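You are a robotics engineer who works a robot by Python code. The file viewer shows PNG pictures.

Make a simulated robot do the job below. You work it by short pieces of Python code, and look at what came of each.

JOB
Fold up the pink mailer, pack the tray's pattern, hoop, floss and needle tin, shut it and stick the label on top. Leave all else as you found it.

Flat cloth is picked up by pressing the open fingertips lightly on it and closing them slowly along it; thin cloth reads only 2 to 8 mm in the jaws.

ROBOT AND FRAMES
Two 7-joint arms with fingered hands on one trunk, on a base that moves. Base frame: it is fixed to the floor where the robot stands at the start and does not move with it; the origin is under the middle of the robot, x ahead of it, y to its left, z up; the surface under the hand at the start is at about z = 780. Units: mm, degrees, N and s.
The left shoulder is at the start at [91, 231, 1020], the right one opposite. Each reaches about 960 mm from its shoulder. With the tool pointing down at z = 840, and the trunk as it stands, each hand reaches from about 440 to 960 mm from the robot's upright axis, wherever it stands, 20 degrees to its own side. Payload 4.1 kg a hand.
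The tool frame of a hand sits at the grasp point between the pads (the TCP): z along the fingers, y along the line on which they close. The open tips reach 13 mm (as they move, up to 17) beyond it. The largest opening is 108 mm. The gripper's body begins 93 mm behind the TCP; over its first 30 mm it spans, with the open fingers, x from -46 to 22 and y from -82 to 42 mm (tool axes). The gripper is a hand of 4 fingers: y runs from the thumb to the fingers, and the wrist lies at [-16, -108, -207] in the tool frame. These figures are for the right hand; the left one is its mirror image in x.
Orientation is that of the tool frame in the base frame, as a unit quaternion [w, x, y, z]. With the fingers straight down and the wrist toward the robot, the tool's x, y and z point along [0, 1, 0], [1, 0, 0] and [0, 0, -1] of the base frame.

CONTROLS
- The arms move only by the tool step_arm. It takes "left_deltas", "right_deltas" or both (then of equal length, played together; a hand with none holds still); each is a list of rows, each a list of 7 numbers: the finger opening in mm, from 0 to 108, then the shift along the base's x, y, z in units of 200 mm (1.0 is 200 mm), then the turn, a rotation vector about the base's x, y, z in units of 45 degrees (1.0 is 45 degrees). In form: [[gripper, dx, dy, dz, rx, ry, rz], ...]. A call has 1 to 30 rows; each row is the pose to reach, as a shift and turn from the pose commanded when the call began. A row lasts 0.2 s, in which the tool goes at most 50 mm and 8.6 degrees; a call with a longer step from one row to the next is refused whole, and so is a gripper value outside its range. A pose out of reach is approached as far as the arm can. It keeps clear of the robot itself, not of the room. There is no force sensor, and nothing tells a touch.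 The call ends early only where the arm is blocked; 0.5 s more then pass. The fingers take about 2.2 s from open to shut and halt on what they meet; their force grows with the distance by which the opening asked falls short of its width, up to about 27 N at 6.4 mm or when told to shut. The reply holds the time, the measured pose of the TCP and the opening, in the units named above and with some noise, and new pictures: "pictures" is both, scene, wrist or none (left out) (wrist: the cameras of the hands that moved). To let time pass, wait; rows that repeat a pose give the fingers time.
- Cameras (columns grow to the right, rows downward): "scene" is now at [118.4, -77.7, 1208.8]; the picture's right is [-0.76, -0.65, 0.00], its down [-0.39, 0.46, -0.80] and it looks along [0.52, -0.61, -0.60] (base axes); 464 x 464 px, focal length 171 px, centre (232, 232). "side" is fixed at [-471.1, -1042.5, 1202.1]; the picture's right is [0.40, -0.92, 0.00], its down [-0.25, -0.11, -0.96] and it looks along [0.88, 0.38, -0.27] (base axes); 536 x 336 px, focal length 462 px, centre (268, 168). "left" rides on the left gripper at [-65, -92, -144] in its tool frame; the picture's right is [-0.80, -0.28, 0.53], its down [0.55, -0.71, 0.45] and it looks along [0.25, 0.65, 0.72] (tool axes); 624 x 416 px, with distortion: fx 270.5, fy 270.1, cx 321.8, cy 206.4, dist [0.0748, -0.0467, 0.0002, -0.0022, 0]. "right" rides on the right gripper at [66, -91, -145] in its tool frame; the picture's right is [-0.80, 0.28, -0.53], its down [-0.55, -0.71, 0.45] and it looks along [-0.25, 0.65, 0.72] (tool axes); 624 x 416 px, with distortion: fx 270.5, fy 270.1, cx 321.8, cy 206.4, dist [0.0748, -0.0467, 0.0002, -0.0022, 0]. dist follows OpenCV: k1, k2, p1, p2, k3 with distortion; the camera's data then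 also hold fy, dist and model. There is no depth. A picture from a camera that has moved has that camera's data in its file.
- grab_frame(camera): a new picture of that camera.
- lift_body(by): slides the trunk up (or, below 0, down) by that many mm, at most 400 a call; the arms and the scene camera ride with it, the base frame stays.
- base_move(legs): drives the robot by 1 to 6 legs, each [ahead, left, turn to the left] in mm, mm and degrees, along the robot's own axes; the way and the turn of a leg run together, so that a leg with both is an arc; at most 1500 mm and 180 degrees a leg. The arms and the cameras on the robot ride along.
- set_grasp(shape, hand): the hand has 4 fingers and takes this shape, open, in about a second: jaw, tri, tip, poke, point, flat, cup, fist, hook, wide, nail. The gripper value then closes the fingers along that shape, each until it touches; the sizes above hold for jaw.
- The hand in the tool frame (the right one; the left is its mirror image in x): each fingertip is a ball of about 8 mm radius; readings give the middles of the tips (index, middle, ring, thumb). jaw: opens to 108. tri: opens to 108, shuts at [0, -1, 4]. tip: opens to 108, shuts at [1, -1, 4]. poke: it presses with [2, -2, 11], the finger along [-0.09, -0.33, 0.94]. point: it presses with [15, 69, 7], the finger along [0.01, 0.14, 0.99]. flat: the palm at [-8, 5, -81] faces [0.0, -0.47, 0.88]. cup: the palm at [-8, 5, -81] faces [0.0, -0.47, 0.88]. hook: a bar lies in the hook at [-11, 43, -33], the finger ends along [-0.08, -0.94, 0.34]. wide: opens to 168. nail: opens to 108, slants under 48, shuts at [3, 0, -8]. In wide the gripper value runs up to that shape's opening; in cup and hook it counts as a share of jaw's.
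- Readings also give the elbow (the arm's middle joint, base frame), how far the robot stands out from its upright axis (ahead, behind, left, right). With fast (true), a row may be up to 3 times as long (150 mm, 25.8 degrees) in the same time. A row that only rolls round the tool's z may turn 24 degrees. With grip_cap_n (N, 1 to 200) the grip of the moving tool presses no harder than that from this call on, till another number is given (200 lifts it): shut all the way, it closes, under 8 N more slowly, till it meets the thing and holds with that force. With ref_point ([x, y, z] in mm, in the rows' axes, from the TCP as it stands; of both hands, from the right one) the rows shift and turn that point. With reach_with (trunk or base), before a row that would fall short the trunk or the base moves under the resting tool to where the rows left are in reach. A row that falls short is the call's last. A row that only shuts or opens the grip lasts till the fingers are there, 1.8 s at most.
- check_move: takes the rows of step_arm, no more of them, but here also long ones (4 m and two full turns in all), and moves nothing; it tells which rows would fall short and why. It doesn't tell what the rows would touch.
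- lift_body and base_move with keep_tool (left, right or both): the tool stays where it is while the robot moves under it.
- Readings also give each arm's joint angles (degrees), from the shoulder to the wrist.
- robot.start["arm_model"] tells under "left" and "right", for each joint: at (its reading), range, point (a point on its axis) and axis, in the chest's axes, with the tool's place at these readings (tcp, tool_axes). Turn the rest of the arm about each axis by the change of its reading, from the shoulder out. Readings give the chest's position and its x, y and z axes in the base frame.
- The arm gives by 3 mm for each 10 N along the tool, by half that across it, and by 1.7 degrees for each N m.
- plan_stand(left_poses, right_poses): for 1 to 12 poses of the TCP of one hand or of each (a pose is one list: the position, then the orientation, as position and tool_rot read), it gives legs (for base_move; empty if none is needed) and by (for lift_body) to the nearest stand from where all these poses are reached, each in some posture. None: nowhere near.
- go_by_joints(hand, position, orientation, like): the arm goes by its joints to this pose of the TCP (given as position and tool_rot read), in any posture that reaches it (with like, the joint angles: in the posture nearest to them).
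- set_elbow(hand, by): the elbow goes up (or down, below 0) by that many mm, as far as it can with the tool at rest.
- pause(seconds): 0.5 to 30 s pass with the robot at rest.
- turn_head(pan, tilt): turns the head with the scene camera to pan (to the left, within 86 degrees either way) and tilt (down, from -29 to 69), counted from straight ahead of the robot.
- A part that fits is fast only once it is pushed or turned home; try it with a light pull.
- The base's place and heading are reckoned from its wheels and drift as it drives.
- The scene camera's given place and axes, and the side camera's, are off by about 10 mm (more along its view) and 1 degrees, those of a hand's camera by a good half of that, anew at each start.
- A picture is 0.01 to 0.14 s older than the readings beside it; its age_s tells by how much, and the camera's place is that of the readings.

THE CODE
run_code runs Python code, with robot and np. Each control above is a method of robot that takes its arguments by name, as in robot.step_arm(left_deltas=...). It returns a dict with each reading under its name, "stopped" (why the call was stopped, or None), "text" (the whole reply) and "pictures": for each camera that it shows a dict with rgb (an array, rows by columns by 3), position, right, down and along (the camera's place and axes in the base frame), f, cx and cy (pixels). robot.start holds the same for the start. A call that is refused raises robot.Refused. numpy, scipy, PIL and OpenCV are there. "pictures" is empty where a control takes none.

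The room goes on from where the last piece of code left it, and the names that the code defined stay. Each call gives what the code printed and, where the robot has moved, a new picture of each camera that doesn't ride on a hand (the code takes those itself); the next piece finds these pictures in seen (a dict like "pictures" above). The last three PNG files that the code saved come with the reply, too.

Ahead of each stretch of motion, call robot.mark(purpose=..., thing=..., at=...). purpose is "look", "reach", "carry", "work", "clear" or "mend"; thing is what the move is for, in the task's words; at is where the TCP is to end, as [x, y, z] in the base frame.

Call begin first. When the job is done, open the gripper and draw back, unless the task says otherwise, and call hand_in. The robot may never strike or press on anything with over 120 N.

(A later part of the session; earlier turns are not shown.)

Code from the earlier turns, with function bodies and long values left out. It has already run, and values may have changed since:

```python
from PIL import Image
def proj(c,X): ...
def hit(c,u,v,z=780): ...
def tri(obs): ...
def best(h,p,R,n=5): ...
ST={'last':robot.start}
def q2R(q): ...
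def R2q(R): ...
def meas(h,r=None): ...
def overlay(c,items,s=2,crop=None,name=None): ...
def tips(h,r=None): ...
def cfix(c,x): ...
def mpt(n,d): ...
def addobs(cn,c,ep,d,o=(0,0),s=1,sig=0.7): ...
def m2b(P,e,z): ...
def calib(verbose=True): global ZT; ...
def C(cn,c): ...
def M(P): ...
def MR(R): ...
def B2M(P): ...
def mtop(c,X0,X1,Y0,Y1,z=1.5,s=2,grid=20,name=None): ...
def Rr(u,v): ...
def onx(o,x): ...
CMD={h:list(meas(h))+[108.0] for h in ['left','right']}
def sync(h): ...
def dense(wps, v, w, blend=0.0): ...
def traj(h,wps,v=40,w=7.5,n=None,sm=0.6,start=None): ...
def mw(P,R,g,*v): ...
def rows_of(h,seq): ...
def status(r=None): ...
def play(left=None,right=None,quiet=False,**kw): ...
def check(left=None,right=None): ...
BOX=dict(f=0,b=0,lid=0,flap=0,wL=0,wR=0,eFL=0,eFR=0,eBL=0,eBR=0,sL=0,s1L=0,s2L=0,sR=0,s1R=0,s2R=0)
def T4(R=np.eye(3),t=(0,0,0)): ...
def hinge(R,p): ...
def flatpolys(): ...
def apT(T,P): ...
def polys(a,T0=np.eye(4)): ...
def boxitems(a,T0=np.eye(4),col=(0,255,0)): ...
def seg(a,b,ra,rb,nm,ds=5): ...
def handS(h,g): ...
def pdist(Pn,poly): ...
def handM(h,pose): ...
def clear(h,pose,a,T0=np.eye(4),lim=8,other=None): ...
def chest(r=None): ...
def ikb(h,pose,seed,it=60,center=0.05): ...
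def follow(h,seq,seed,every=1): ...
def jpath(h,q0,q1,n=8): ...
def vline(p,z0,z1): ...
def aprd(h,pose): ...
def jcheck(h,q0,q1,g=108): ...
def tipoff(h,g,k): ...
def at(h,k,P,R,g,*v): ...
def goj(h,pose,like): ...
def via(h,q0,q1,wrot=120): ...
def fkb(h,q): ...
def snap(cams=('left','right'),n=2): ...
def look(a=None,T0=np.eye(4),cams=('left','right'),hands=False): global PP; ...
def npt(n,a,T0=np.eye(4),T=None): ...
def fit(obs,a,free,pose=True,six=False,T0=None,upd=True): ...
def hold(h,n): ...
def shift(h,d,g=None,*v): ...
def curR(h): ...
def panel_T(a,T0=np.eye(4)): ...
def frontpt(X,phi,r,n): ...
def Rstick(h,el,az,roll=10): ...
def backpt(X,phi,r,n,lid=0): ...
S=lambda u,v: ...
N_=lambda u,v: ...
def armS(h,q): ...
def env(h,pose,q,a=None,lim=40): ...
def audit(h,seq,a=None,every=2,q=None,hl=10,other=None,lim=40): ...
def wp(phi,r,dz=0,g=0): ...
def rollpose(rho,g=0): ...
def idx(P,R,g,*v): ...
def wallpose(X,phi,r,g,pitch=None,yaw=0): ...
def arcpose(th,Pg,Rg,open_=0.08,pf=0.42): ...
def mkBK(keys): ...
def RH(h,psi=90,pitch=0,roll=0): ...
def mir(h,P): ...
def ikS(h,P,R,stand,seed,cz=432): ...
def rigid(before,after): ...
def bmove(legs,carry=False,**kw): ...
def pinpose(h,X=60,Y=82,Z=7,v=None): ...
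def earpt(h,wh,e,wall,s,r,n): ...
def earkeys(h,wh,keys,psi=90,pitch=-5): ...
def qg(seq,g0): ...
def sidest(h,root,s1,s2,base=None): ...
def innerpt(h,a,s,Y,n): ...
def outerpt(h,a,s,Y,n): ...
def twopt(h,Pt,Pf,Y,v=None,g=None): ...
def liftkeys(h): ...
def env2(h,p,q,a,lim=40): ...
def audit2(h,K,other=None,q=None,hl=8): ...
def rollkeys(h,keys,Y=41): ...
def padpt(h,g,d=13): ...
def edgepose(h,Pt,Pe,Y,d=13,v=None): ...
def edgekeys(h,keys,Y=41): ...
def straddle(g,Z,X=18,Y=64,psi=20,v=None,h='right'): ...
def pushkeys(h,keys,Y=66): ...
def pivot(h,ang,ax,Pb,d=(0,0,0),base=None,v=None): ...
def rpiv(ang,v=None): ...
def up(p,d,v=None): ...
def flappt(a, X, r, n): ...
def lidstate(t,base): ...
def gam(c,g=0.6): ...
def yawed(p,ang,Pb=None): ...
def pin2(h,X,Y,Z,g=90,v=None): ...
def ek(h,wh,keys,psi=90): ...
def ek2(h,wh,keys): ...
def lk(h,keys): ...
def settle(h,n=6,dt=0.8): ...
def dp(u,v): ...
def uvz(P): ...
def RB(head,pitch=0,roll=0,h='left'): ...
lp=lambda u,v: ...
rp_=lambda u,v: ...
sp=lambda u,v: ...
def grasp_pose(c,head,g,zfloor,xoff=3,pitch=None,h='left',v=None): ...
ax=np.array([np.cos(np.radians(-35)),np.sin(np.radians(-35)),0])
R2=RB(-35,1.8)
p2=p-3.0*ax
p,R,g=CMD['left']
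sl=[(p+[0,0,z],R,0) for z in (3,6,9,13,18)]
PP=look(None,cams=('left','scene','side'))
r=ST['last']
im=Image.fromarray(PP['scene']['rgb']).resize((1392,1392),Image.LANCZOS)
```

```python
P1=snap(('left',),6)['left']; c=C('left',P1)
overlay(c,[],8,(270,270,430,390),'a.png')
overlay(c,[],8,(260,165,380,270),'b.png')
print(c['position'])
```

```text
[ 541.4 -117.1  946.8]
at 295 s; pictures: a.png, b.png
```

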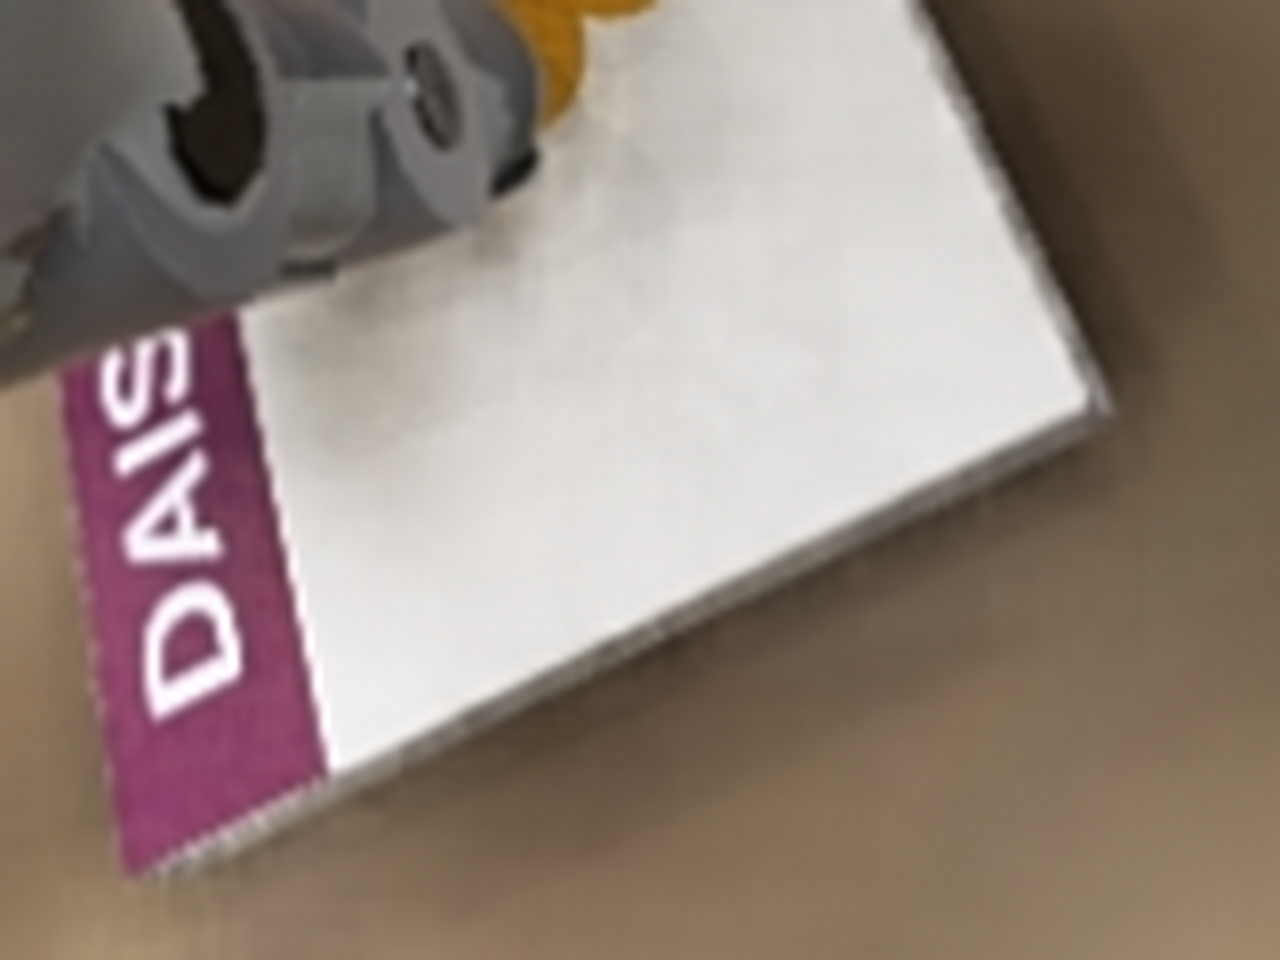

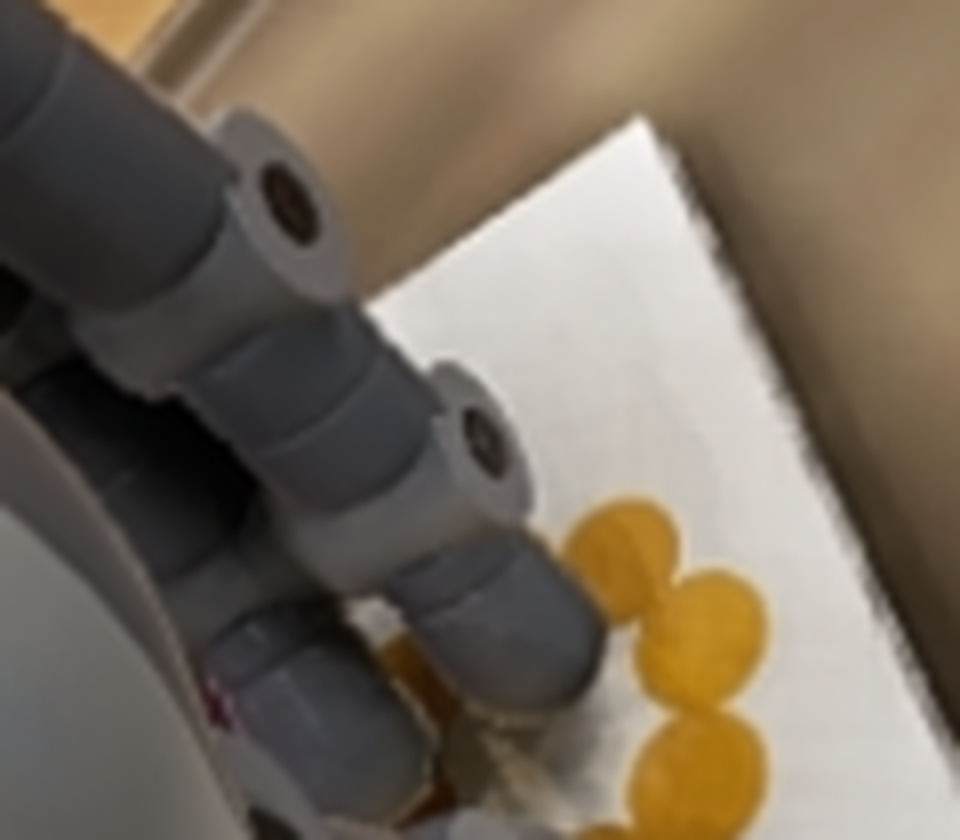

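```python
def px(o,s,u,v): return (o[0]+u/s,o[1]+v/s)
for zt in (789,790,791,792):
    A=hit(c,*px((270,270),8,1087,402),zt); B=hit(c,*px((270,270),8,128,880),zt); D=hit(c,*px((260,165),8,642,115),zt)
    print(zt,A,B,D,np.linalg.norm(A-B),np.linalg.norm(A-D),(B+D)/2,np.degrees(np.arctan2(*(D-A)[1::-1])),np.degrees(np.arctan2(*(B-A)[1::-1])))
A=hit(c,*px((270,270),8,1087,402),791); B=hit(c,*px((270,270),8,128,880),791)
for t in (3,4,5,6,7,8):
    print(t,(proj(c,A-[0,0,t])-[270,270])*8,(proj(c,(A+B)/2-[0,0,t])-[270,270])*8)
print((proj(c,(A+B)/2)-[270,270])*8)
# profile across the near edge
from scipy.ndimage import map_coordinates
g=c['rgb'].astype(float).mean(2)
prof=[]
for t in np.arange(-3,12,0.5):
    X=np.array([A+(B-A)*s-[0,0,t] for s in np.linspace(0.1,0.6,40)]); uv=proj(c,X)
    prof.append((t,map_coordinates(g,[uv[:,1]-0.5,uv[:,0]-0.5],order=3).mean().round()))
print(prof)
```

```text
789 [ 597.7 -114.2  789. ] [647.  -45.8 789. ] [ 694.6 -185.   789. ] 84.30191084111732 120.02375207581436 [ 670.8 -115.4  789. ] -36.15989428807339 54.239987307521986
790 [ 597.3 -114.2  790. ] [646.3 -46.2 790. ] [ 693.6 -184.6  790. ] 83.7677030408906 119.26318064947732 [ 670.  -115.4  790. ] -36.15989428807337 54.23998730752203
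791 [ 597.  -114.2  791. ] [645.6 -46.7 791. ] [ 692.7 -184.1  791. ] 83.23349524066396 118.50260922314018 [ 669.1 -115.4  791. ] -36.159894288073374 54.239987307522014
792 [ 596.6 -114.2  792. ] [645.  -47.1 792. ] [ 691.7 -183.7  792. ] 82.6992874404373 117.74203779680312 [ 668.3 -115.4  792. ] -36.15989428807336 54.23998730752199
3 [1101.5  410. ] [596.6 657.7]
4 [1106.3  412.6] [603.2 659. ]
5 [1111.   415.3] [609.8 660.4]
6 [1115.7  417.8] [616.3 661.7]
7 [1120.3  420.4] [622.7 663. ]
8 [1124.9  423. ] [629.1 664.3]
[576.5 653.6]
[(np.float64(-3.0), np.float64(230.0)), (np.float64(-2.5), np.float64(230.0)), (np.float64(-2.0), np.float64(229.0)), (np.float64(-1.5), np.float64(225.0)), (np.float64(-1.0), np.float64(218.0)), (np.float64(-0.5), np.float64(206.0)), (np.float64(0.0), np.float64(190.0)), (np.float64(0.5), np.float64(172.0)), (np.float64(1.0), np.float64(152.0)), (np.float64(1.5), np.float64(135.0)), (np.float64(2.0), np.float64(122.0)), (np.float64(2.5), np.float64(113.0)), (np.float64(3.0), np.float64(108.0)), (np.float64(3.5), np.float64(106.0)), (np.float64(4.0), np.float64(106.0)), (np.float64(4.5), np.float64(105.0)), (np.float64(5.0), np.float64(102.0)), (np.float64(5.5), np.float64(96.0)), (np.float64(6.0), np.float64(89.0)), (np.float64(6.5), np.float64(81.0)), (np.float64(7.0), np.float64(73.0)), (np.float64(7.5), np.float64(67.0)), (np.float64(8.0), np.float64(63.0)), (np.float64(8.5), np.float64(60.0)), (np.float64(9.0), np.float64(60.0)), (np.float64(9.5), np.float64(60.0)), (np.float64(10.0), np.float64(61.0)), (np.float64(10.5), np.float64(63.0)), (np.float64(11.0), np.float64(64.0)), (np.float64(11.5), np.float64(66.0))]
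at 295 s; pictures: none, as the robot has not moved
```

```python
PAT=dict(c=np.array([670.3,-115.4]),head=54.0)
robot.mark(purpose='mend',thing='pattern',at=[670,-115,798])
r=robot.set_grasp(shape='tri',hand='left'); ST['last']=r
print(r['left_finger_gap'],r['left_fingertips'])
CMD['left'][2]=108
R=RB(54,0)
seq=traj('left',[(np.array([670.3,-115.4,809.0]),R,96)])
seq=[(p,R_,96) for p,R_,g in seq]
print(len(seq)); print(robot.check_move(left_deltas=rows_of('left',seq))['text'][:300])
play(left=seq)
r=ST['last']; print(r['left_finger_gap'],r['left_fingertips'],tips('left'))
PP=look(None,cams=('left',),hands=True)
```

```text
107.6 [[-8.6, 59.7, 3.8], [9.7, 56.7, 6.0], [27.6, -9.0, -58.5], [7.6, -58.1, 3.4]]
14
every row is in reach
left fingertips at the last pose, as now bent (base frame): [[712.0, -72.0, 805.0], [696.0, -62.0, 803.0], [643.0, -107.0, 868.0], [630.0, -159.0, 807.0]]
left M [-439.4  131.9   28.3] err [-1.5 -1.  -0.3] rot 0.5 gap 96.6 q [42, 36, -35, 67, 14, -90, 92] elb [-412. -260.  220.]
right M [225.3  46.3 135.1] err [0.3 1.3 0.1] rot 0.5 gap 58.6 q [48, 50, -35, 89, 101, -74, -51] elb [ 483. -274.  302.]
96.6 [[-9.6, 54.9, 4.6], [9.0, 56.0, 3.1], [27.0, -7.5, -60.1], [6.3, -56.4, 3.0]] [[ 709.4  -74.6  803.9]
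 [ 694.9  -62.9  805.4]
 [ 643.4 -103.9  868.8]
 [ 631.8 -155.9  805.9]]
at 300 s; pictures: scene, side, a.png
```

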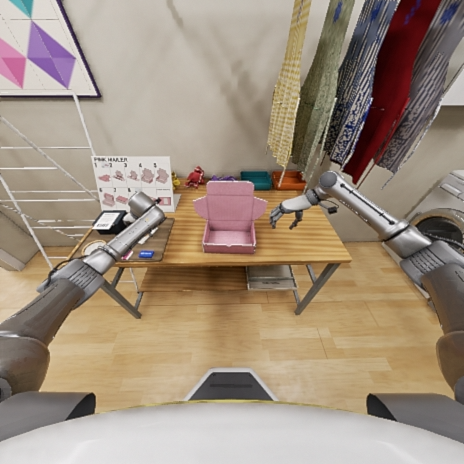

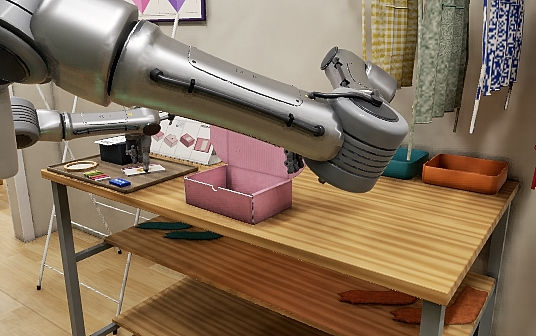

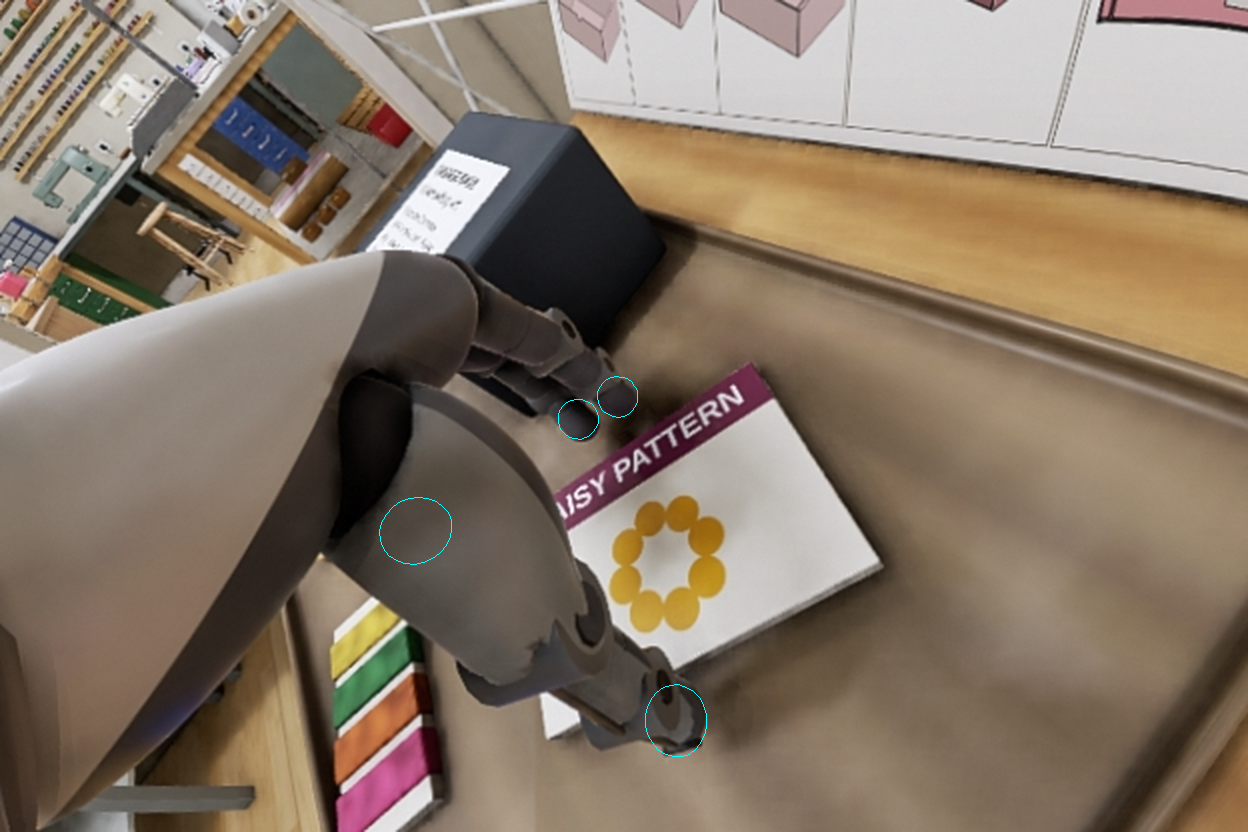

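```python
c2=C('left',PP['left'])
print(tri([(c,*px((260,165),8,642,115)),(c2,883/2,565/2)]))
print(tri([(c,*px((270,270),8,1087,402)),(c2,546/2,739/2)]))
for zt in (789,791):
    Q=[hit(c2,u/2,v/2,zt) for u,v in [(883,565),(752,362),(546,739)]]
    print(Q,np.linalg.norm(Q[0]-Q[1]),np.linalg.norm(Q[0]-Q[2]),(Q[1]+Q[2])/2)
r=robot.pause(seconds=0.5); ST['last']=r; print(r['left_finger_gap'],r['left_fingertips'],tips('left'))
```

```text
(array([ 692.3, -183.3,  792. ]), [array([-0.7,  0.2]), array([0.6, 1.1])])
(array([ 597.4, -113.4,  792.1]), [array([-2.1,  0.6]), array([0.5, 2. ])])
[array([ 693.1, -182. ,  789. ]), array([ 743.3, -113. ,  789. ]), array([ 596.6, -110. ,  789. ])] 85.3818117650707 120.41174029199915 [ 670.  -111.5  789. ]
[array([ 692.8, -182.6,  791. ]), array([ 742.4, -114.4,  791. ]), array([ 597.5, -111.5,  791. ])] 84.31903056784567 118.91292771280959 [ 670.  -112.9  791. ]
96.6 [[-9.6, 54.9, 4.6], [9.0, 56.0, 3.1], [27.0, -7.5, -60.1], [6.3, -56.4, 3.0]] [[ 709.4  -74.6  804.1]
 [ 694.9  -62.9  805.5]
 [ 643.3 -103.8  868.8]
 [ 631.8 -156.   806. ]]
at 300 s; pictures: scene, side
```

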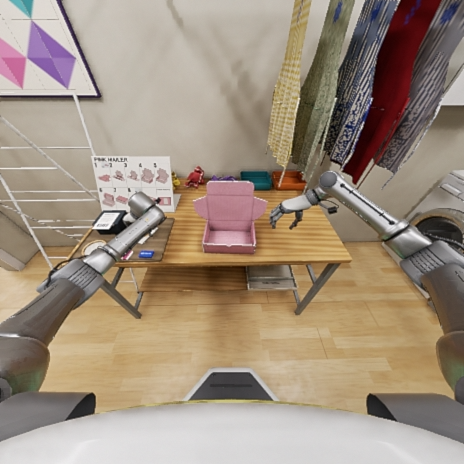

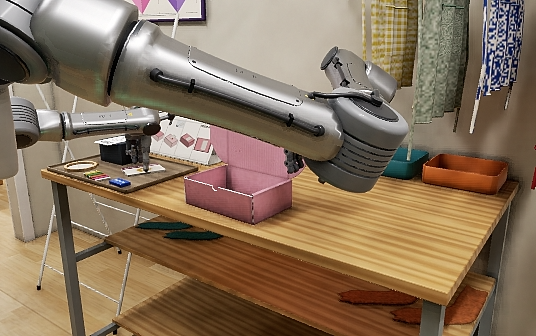

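```python
robot.mark(purpose='reach',thing='pattern',at=[673,-116,797])
R=RB(54,0.6)
pg=np.array([672.8,-115.8,797.2])
play(left=traj('left',[(pg,R,96,8)]))
print(tips('left'),ST['last']['left_fingertips'])
play(left=[(pg,R,0)],grip_cap_n=5)
print(ST['last']['left_finger_gap'],ST['last']['left_fingertips'],tips('left'))
PP=look(None,cams=('left',),hands=True)
```

```text
left M [-438.5  135.1   17.4] err [-0.4 -0.3  0.6] rot 0.5 gap 96.4 q [42, 35, -36, 64, 14, -88, 92] elb [-401. -259.  222.]
right M [225.5  45.9 135.5] err [0.5 0.9 0.5] rot 0.5 gap 58.6 q [48, 50, -35, 89, 101, -74, -51] elb [ 483. -274.  302.]
[[ 712.3  -76.2  793.7]
 [ 697.8  -64.   792.9]
 [ 646.1 -106.3  857.9]
 [ 634.7 -157.5  794.3]] [[-9.6, 54.9, 4.6], [9.3, 56.3, 5.5], [27.0, -7.5, -60.1], [6.3, -56.4, 3.0]]
left M [-439.6  136.8   17.9] err [-1.5  1.4  1.1] rot 0.5 gap 82.6 q [42, 35, -36, 64, 14, -88, 92] elb [-401. -259.  222.]
right M [225.2  46.2 135.2] err [0.2 1.2 0.2] rot 0.5 gap 58.6 q [48, 50, -35, 88, 101, -74, -51] elb [ 480. -274.  302.]
82.6 [[-8.5, 48.6, 3.6], [10.1, 49.0, 3.9], [27.0, -7.5, -60.1], [6.1, -50.3, 3.0]] [[ 709.7  -79.9  795.2]
 [ 694.8  -68.8  795. ]
 [ 647.9 -105.7  858.4]
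 [ 640.3 -152.   794.7]]
at 302 s; pictures: scene, side, a.png
```

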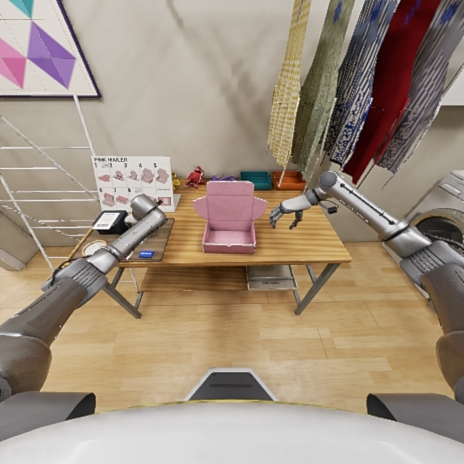

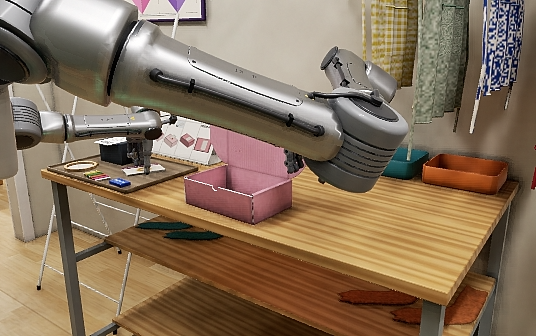

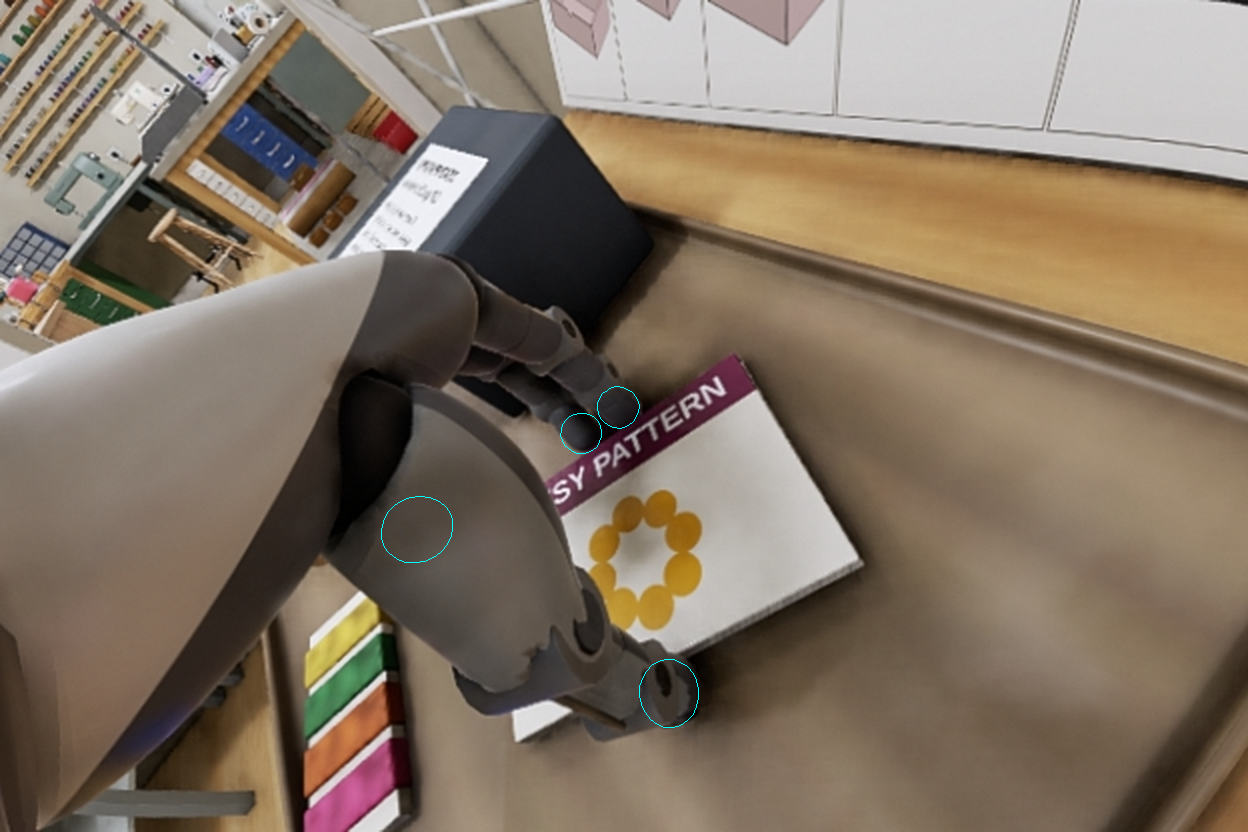

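```python
robot.mark(purpose='carry',thing='pattern',at=[673,-116,825])
seq=[(pg+[0,0,z],R,0) for z in (0,2,6,12,20,28)]
play(left=seq)
print(ST['last']['left_finger_gap'],ST['last']['left_fingertips'],tips('left'))
PP=look(None,cams=('left',),hands=True)
```

```text
left M [-439.5  135.2   45.5] err [-1.5 -0.2  0.7] rot 0.6 gap 85.9 q [43, 36, -34, 68, 14, -92, 91] elb [-411. -257.  228.]
right M [225.2  46.2 135.2] err [0.2 1.2 0.2] rot 0.5 gap 58.6 q [48, 50, -35, 89, 101, -74, -51] elb [ 481. -275.  301.]
85.9 [[-10.1, 48.6, 4.9], [10.0, 48.6, 4.5], [26.5, -5.3, -69.8], [6.1, -48.3, 3.2]] [[ 709.4  -80.6  821.2]
 [ 693.   -68.9  821.7]
 [ 648.3 -103.7  895.8]
 [ 639.9 -150.   822.5]]
at 304 s; pictures: scene, side, a.png
```

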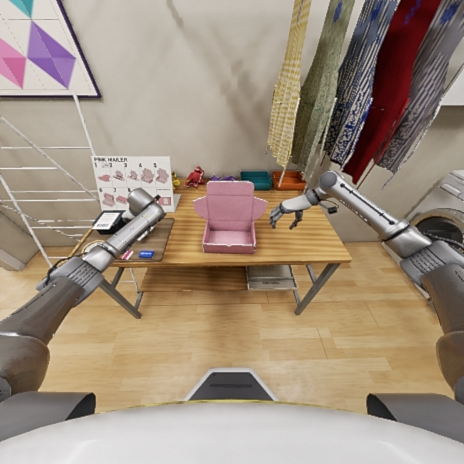

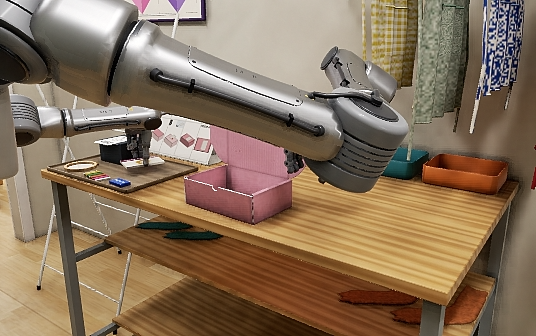

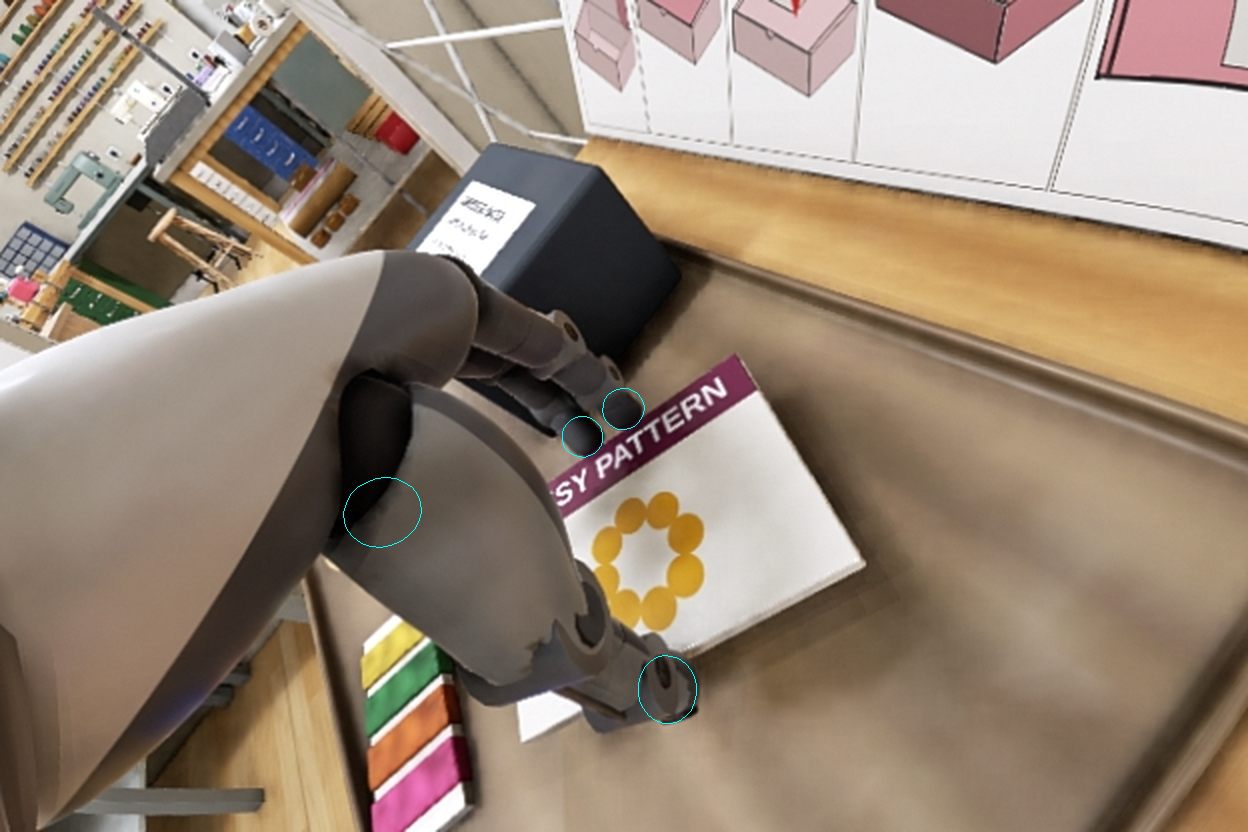

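```python
print(BOX)
overlay(C('right',PP['right']),boxitems(BOX),2,None,'a.png')
overlay(C('side',PP['side']),boxitems(BOX),8,(170,110,320,235),'b.png')
overlay(C('scene',PP['scene']),boxitems(BOX),12,(185,170,280,265),'c.png')
```

```text
{'f': 86, 'b': 88.5, 'lid': -1.844054606808273, 'flap': 6, 'wL': 7.191216047416462, 'wR': 0.3918424539612796, 'eFL': 90, 'eFR': 90, 'eBL': 90, 'eBR': 90, 'sL': 90, 's1L': 90, 's2L': 90, 'sR': 90, 's1R': 90, 's2R': 90}
at 304 s; pictures: a.png, b.png, c.png
```

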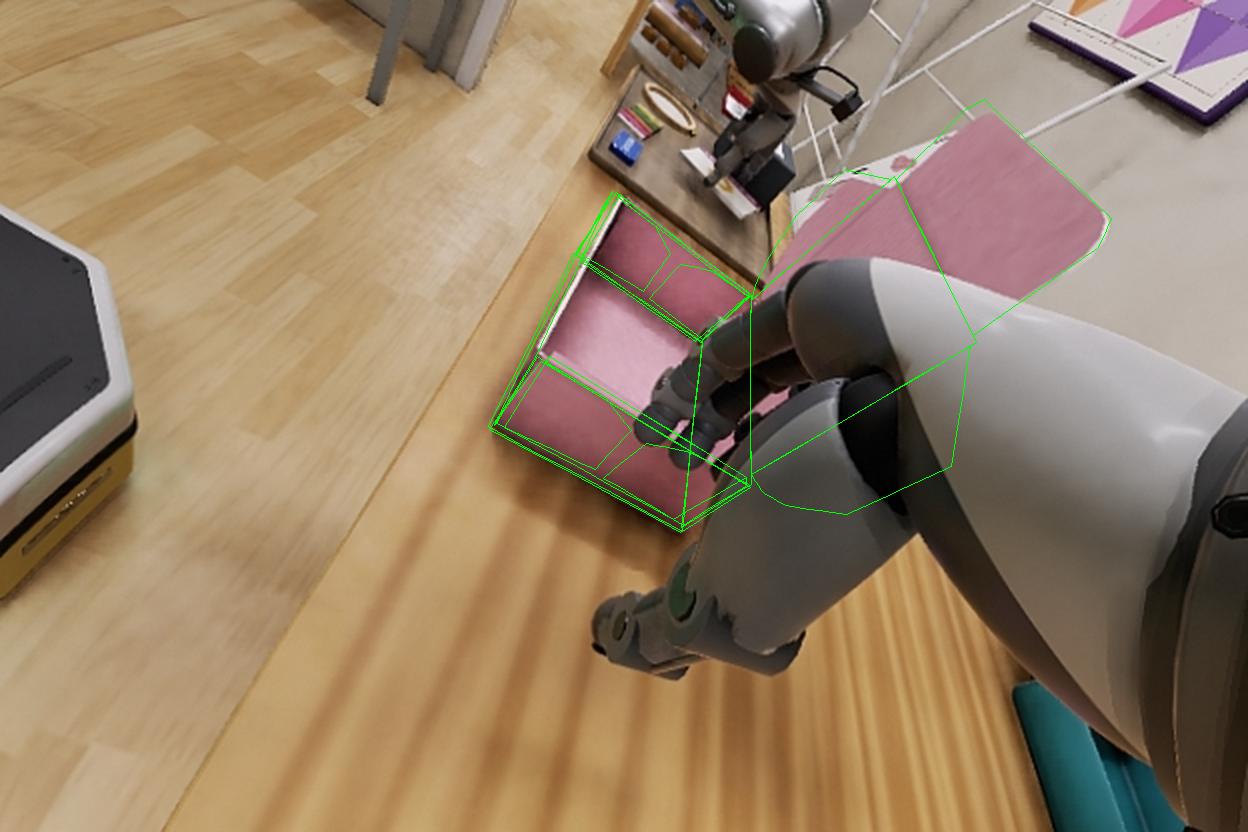

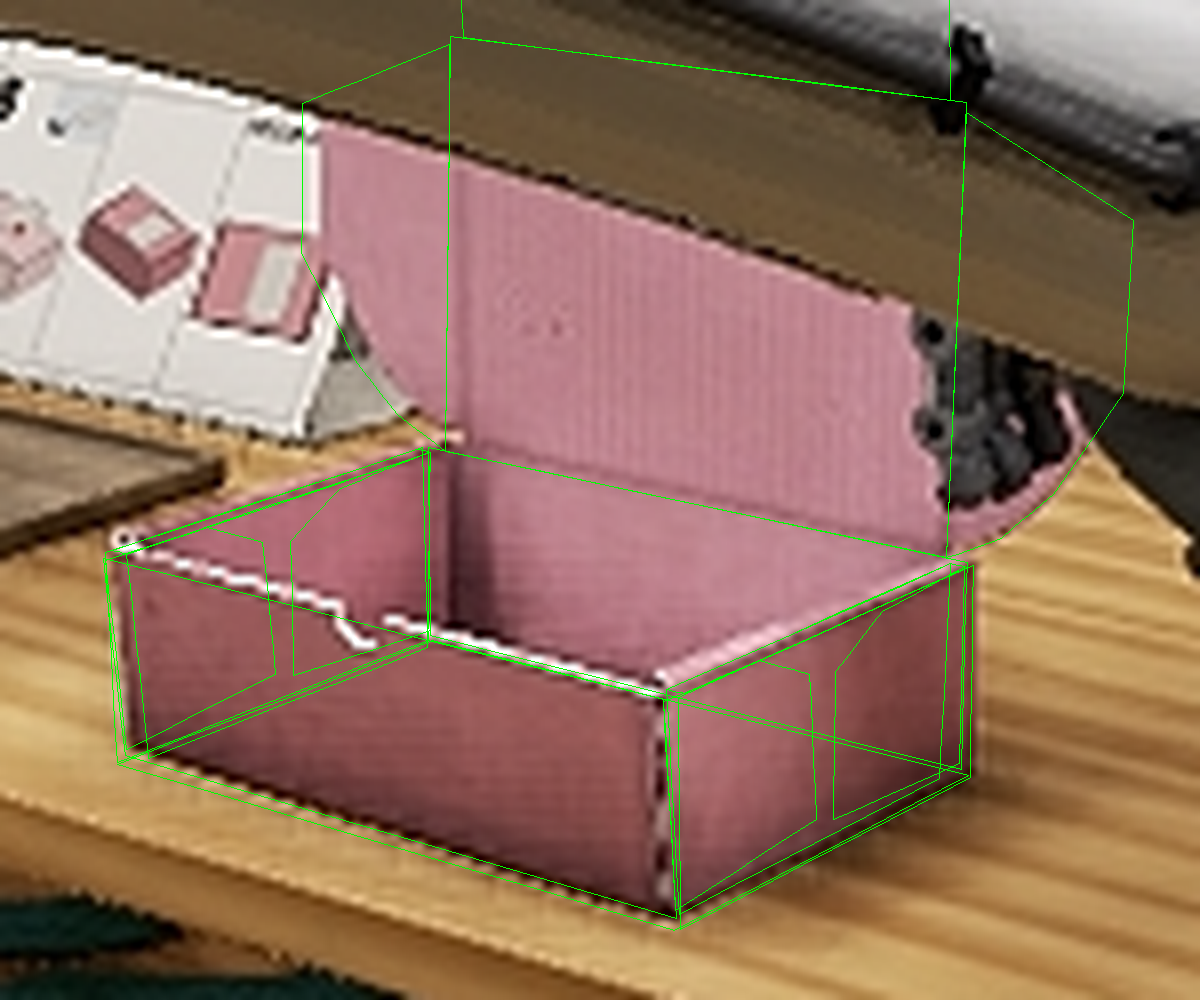

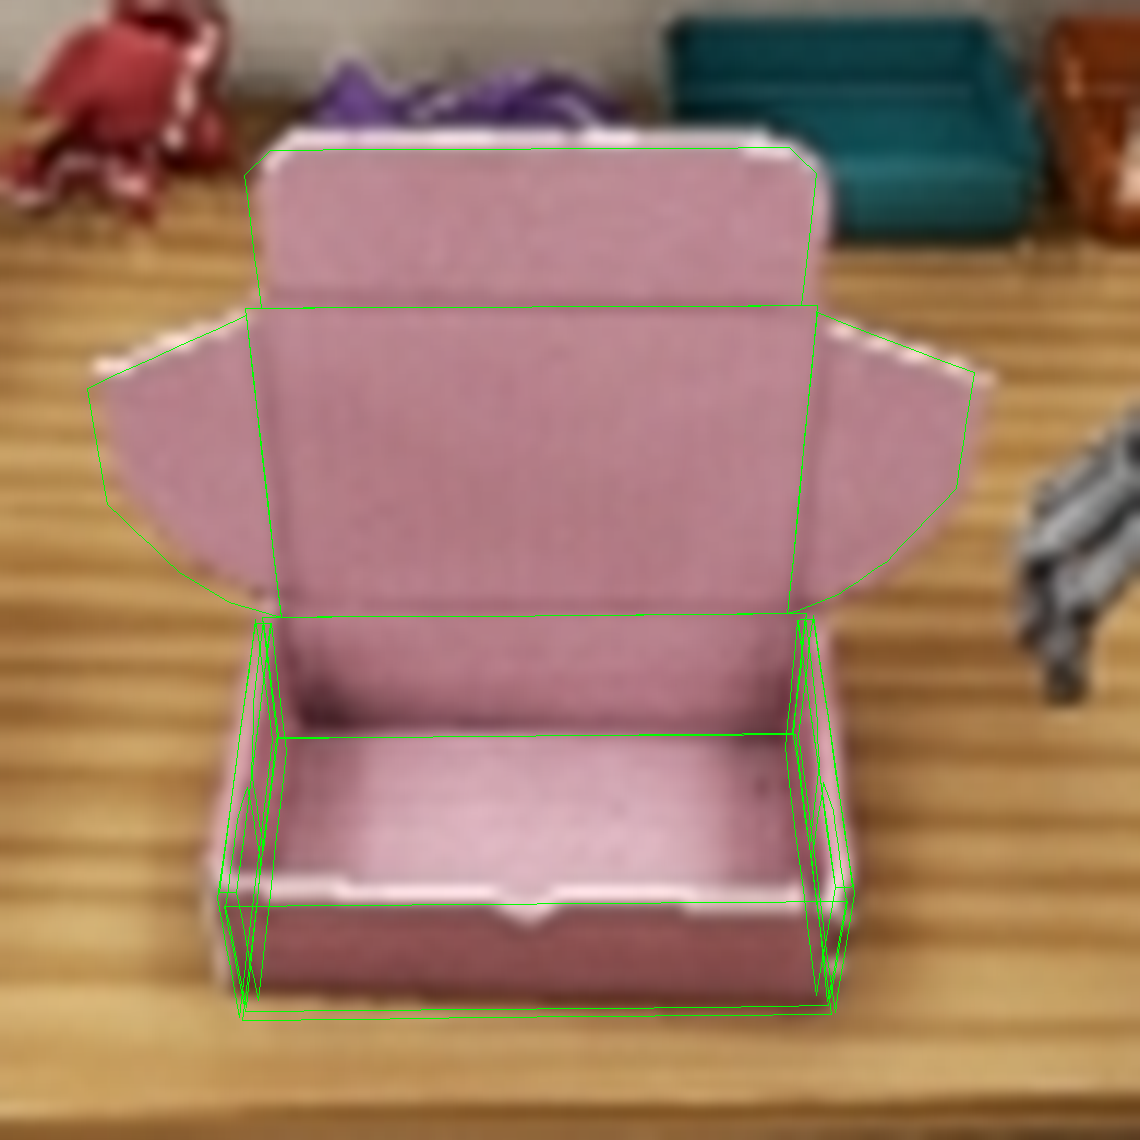

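```python
obs=[('right',PP['right'],{'RF-':(493,428),'RB-':(683,531),'Lw3':(897,188),'Lw2':(845,181),'LoF-':(620,196)},(0,0),2),
('side',PP['side'],{'LF-':(130,754),'RF-':(672,920),'RB-':(975,778),'Ln=':(338,608),'Rn=':(388,620)},(170,110),8),
('scene',PP['scene'],{'Ln=':(490,893),'Rn=':(572,896),'Lw2':(92,368),'Rw2':(995,378),'Lw3':(252,312),'Rw3':(828,318)},(185,170),12)]
fit(obs,BOX,['f','lid','wL','wR'])
overlay(C('right',PP['right']),boxitems(BOX),2,None,'a.png')
overlay(C('side',PP['side']),boxitems(BOX),8,(170,110,320,235),'b.png')
overlay(C('scene',PP['scene']),boxitems(BOX),12,(185,170,280,265),'c.png')
```

```text
pose [ 447.5 -511.6  -13.9] shift in M [-2.   3.8] dth -1.1 {'f': np.float64(85.2), 'lid': np.float64(-3.1), 'wL': np.float64(5.2), 'wR': np.float64(6.5)} 
 rms 1.12 [(('right', 'Lw2'), [4.5, -1.4])]
at 304 s; pictures: a.png, b.png, c.png
```

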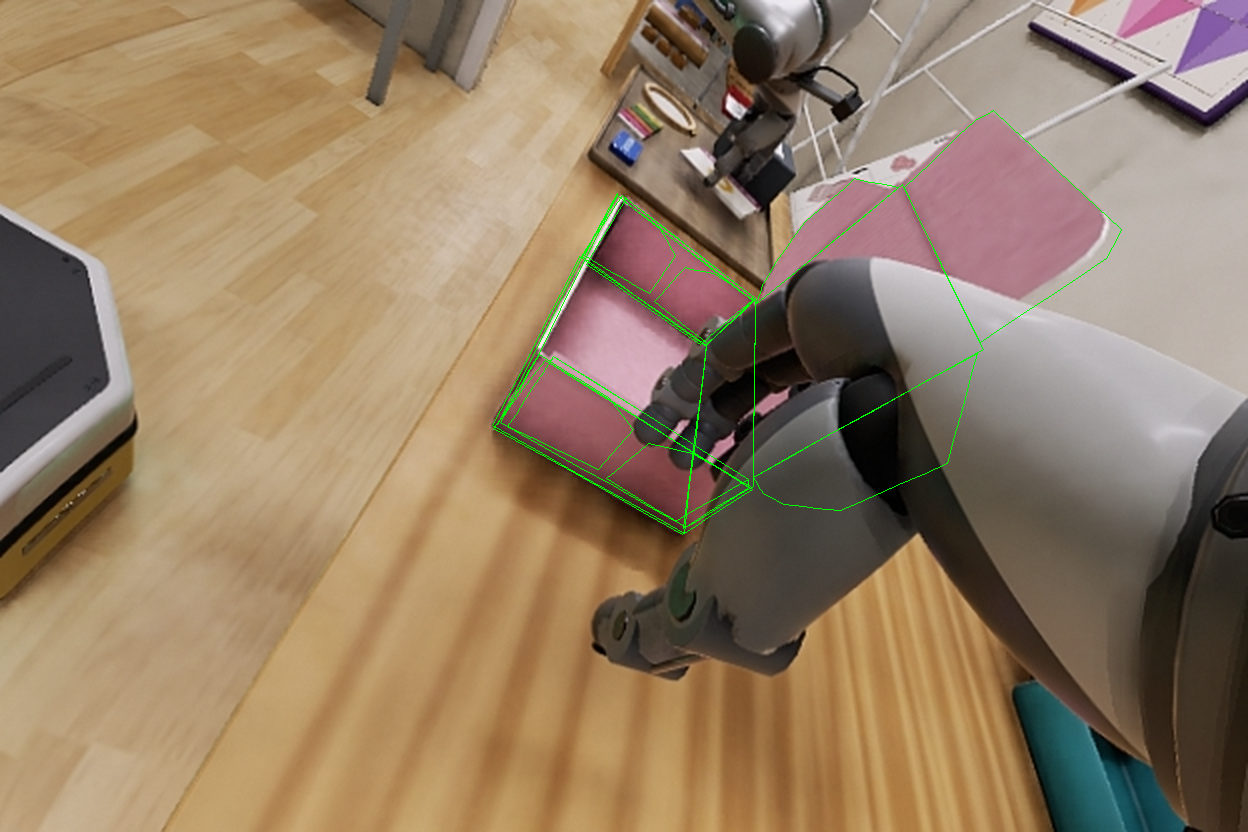

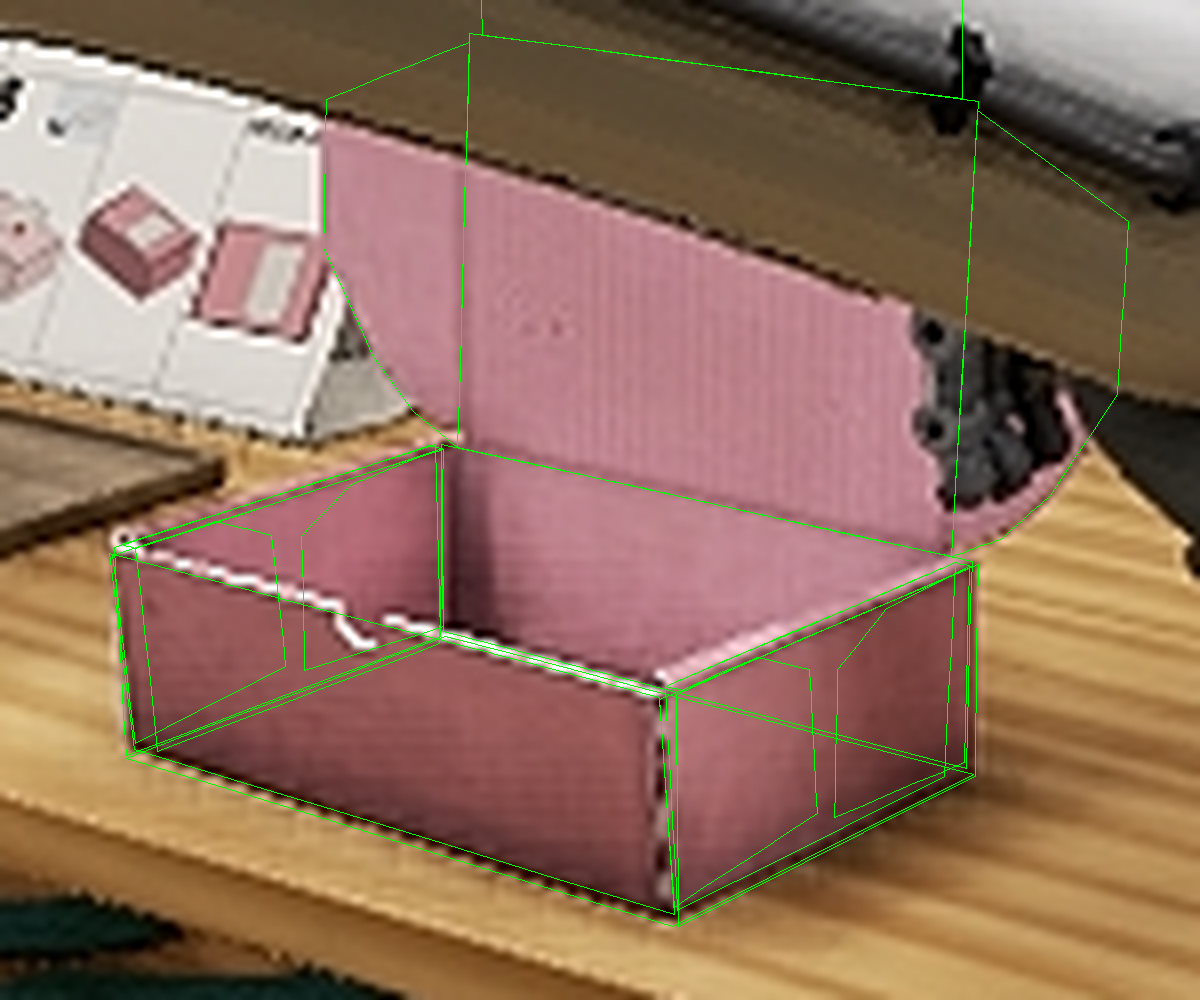

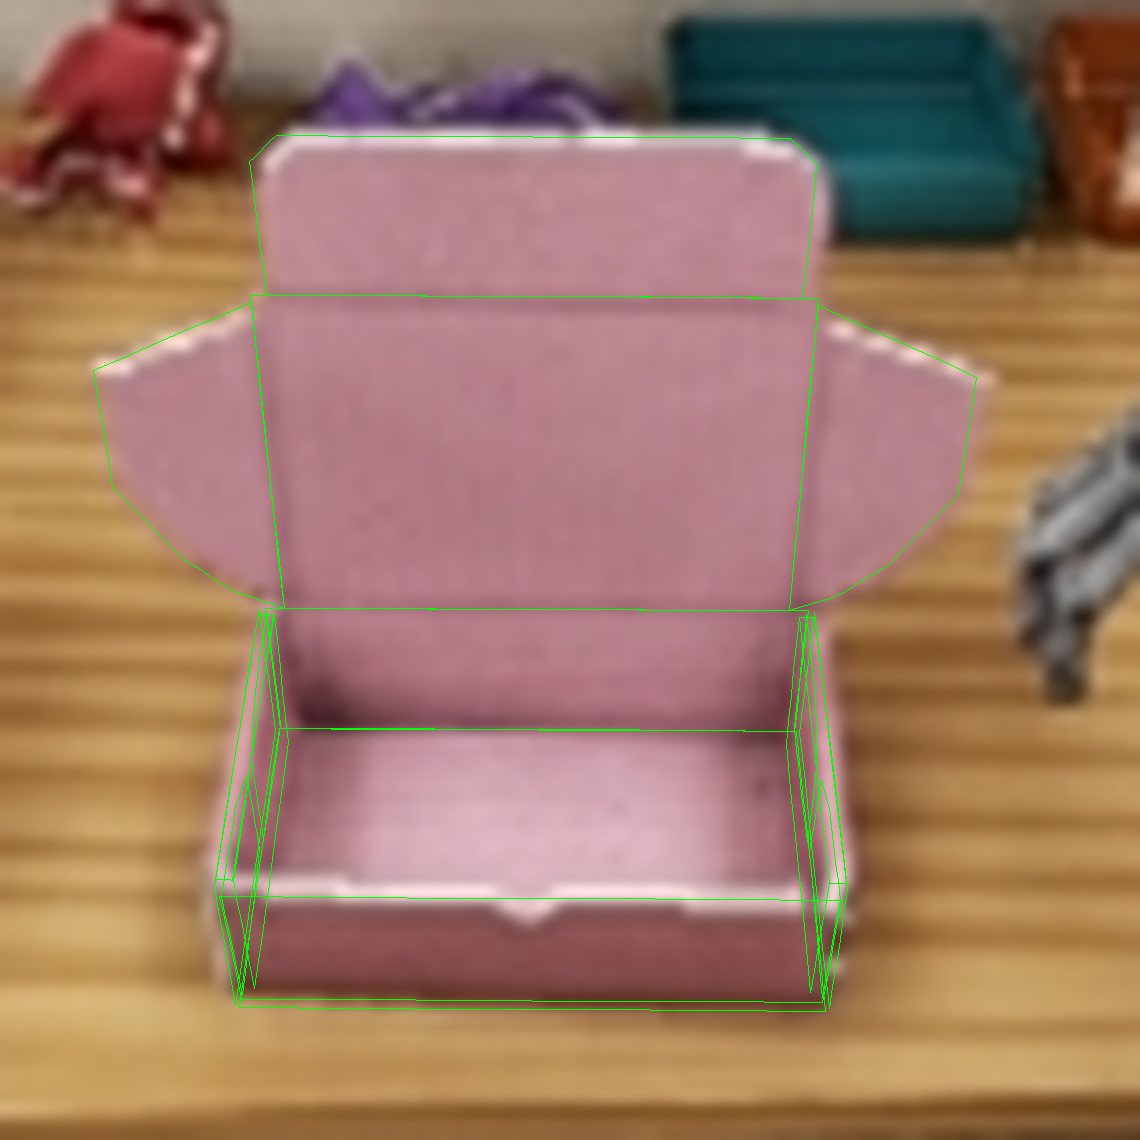

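```python
Rp=lambda psi: RH('left',psi,0.6)
W=[mw((-425,120,85),Rp(-60),0,25),mw((-260,65,122),Rp(-22),0,36),mw((-90,62,122),Rp(0),0,36),mw((-21,73,108),Rp(0),0,28),mw((-21,75,70),Rp(0),0,22),mw((-21,75,28),Rp(0),0,18),mw((-21,75,16.6),Rp(0),0,6)]
seq=traj('left',W,sm=0.9)
print(len(seq))
audit2('left',[((p,R_,86),BOX) for p,R_,g in seq[::3]+[seq[-1]]],other=CMD['right'],hl=14)
print(robot.check_move(left_deltas=rows_of('left',seq[:30]))['text'][:200])
```

```text
22
[-435.  123.   55.] 86 [43, 37, -35, 70, 15, -92, 89]  {'tray/index': 20} {}
[-379.  105.   95.] 86 [40, 41, -37, 88, 19, -94, 82]  {} {}
[-283.   74.  116.] 86 [41, 44, -43, 104, 24, -92, 76]  {} {}
[-179.   64.  122.] 86 [47, 42, -52, 108, 27, -88, 74]  {} {}
[-78.  65. 118.] 86 [54, 35, -60, 104, 28, -84, 73]  {} {}
[-23.  74.  87.] 86 [56, 28, -66, 96, 26, -81, 76]  {} {}
[-21.  75.  35.] 86 [54, 27, -69, 91, 22, -75, 77]  {} {'b/ring': 12.6}
[-21.  75.  17.] 86 [53, 26, -70, 89, 21, -73, 78]  {'tbl/index': 4} {'floor/index': 2.0, 'floor/middle': 2.2, 'floor/ring': 6.2, 'floor/thumb': 2.6, 'b/ring': 12.1}
[-21.  75.  17.] 86 [53, 26, -70, 89, 21, -73, 78]  {'tbl/index': 4} {'floor/index': 2.0, 'floor/middle': 2.2, 'floor/ring': 6.2, 'floor/thumb': 2.6, 'b/ring': 12.1}
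every row is in reach
left fingertips at the last pose, as now bent (base frame): [[569.0, -530.0, 793.0], [574.0, -510.0, 794.0], [525.0, -481.0, 866.0], [479.0, -492.0, 794.0]]
at 304 s; pictures: scene, side
```

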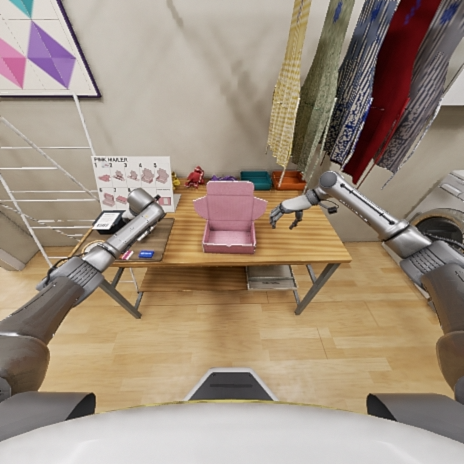

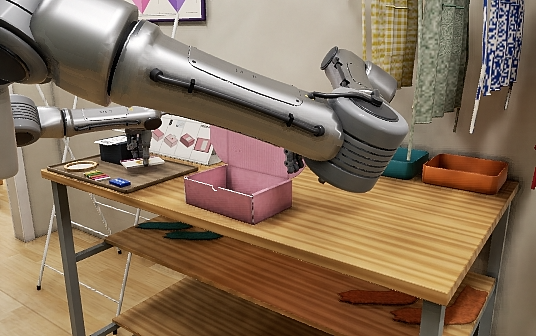

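```python
robot.mark(purpose='carry',thing='pattern',at=M((-21,75,16.6)).round().tolist())
play(left=seq)
print(ST['last']['left_fingertips'],B2M(tips('left')))
PP=look(BOX,cams=('left','right'))
```

```text
left M [-20.2  76.4  16.1] err [ 0.8  1.4 -0.5] rot 0.6 gap 0.0 q [45, 20, -56, 88, 14, -78, 66] elb [-295. -254.  186.]
right M [226.9  47.5 134.7] err [ 0.6  2.1 -0.3] rot 0.3 gap 58.6 q [48, 50, -35, 88, 101, -74, -51] elb [ 488. -268.  301.]
[[-9.6, 2.8, 3.9], [10.1, 1.7, 2.8], [28.0, -4.6, -68.4], [-1.1, -5.3, 3.1]] [[-10.7  79.3  12.2]
 [-30.4  78.   13.3]
 [-48.1  71.2  84.5]
 [-19.1  71.2  13. ]]
at 310 s; pictures: scene, side, a.png, b.png
```

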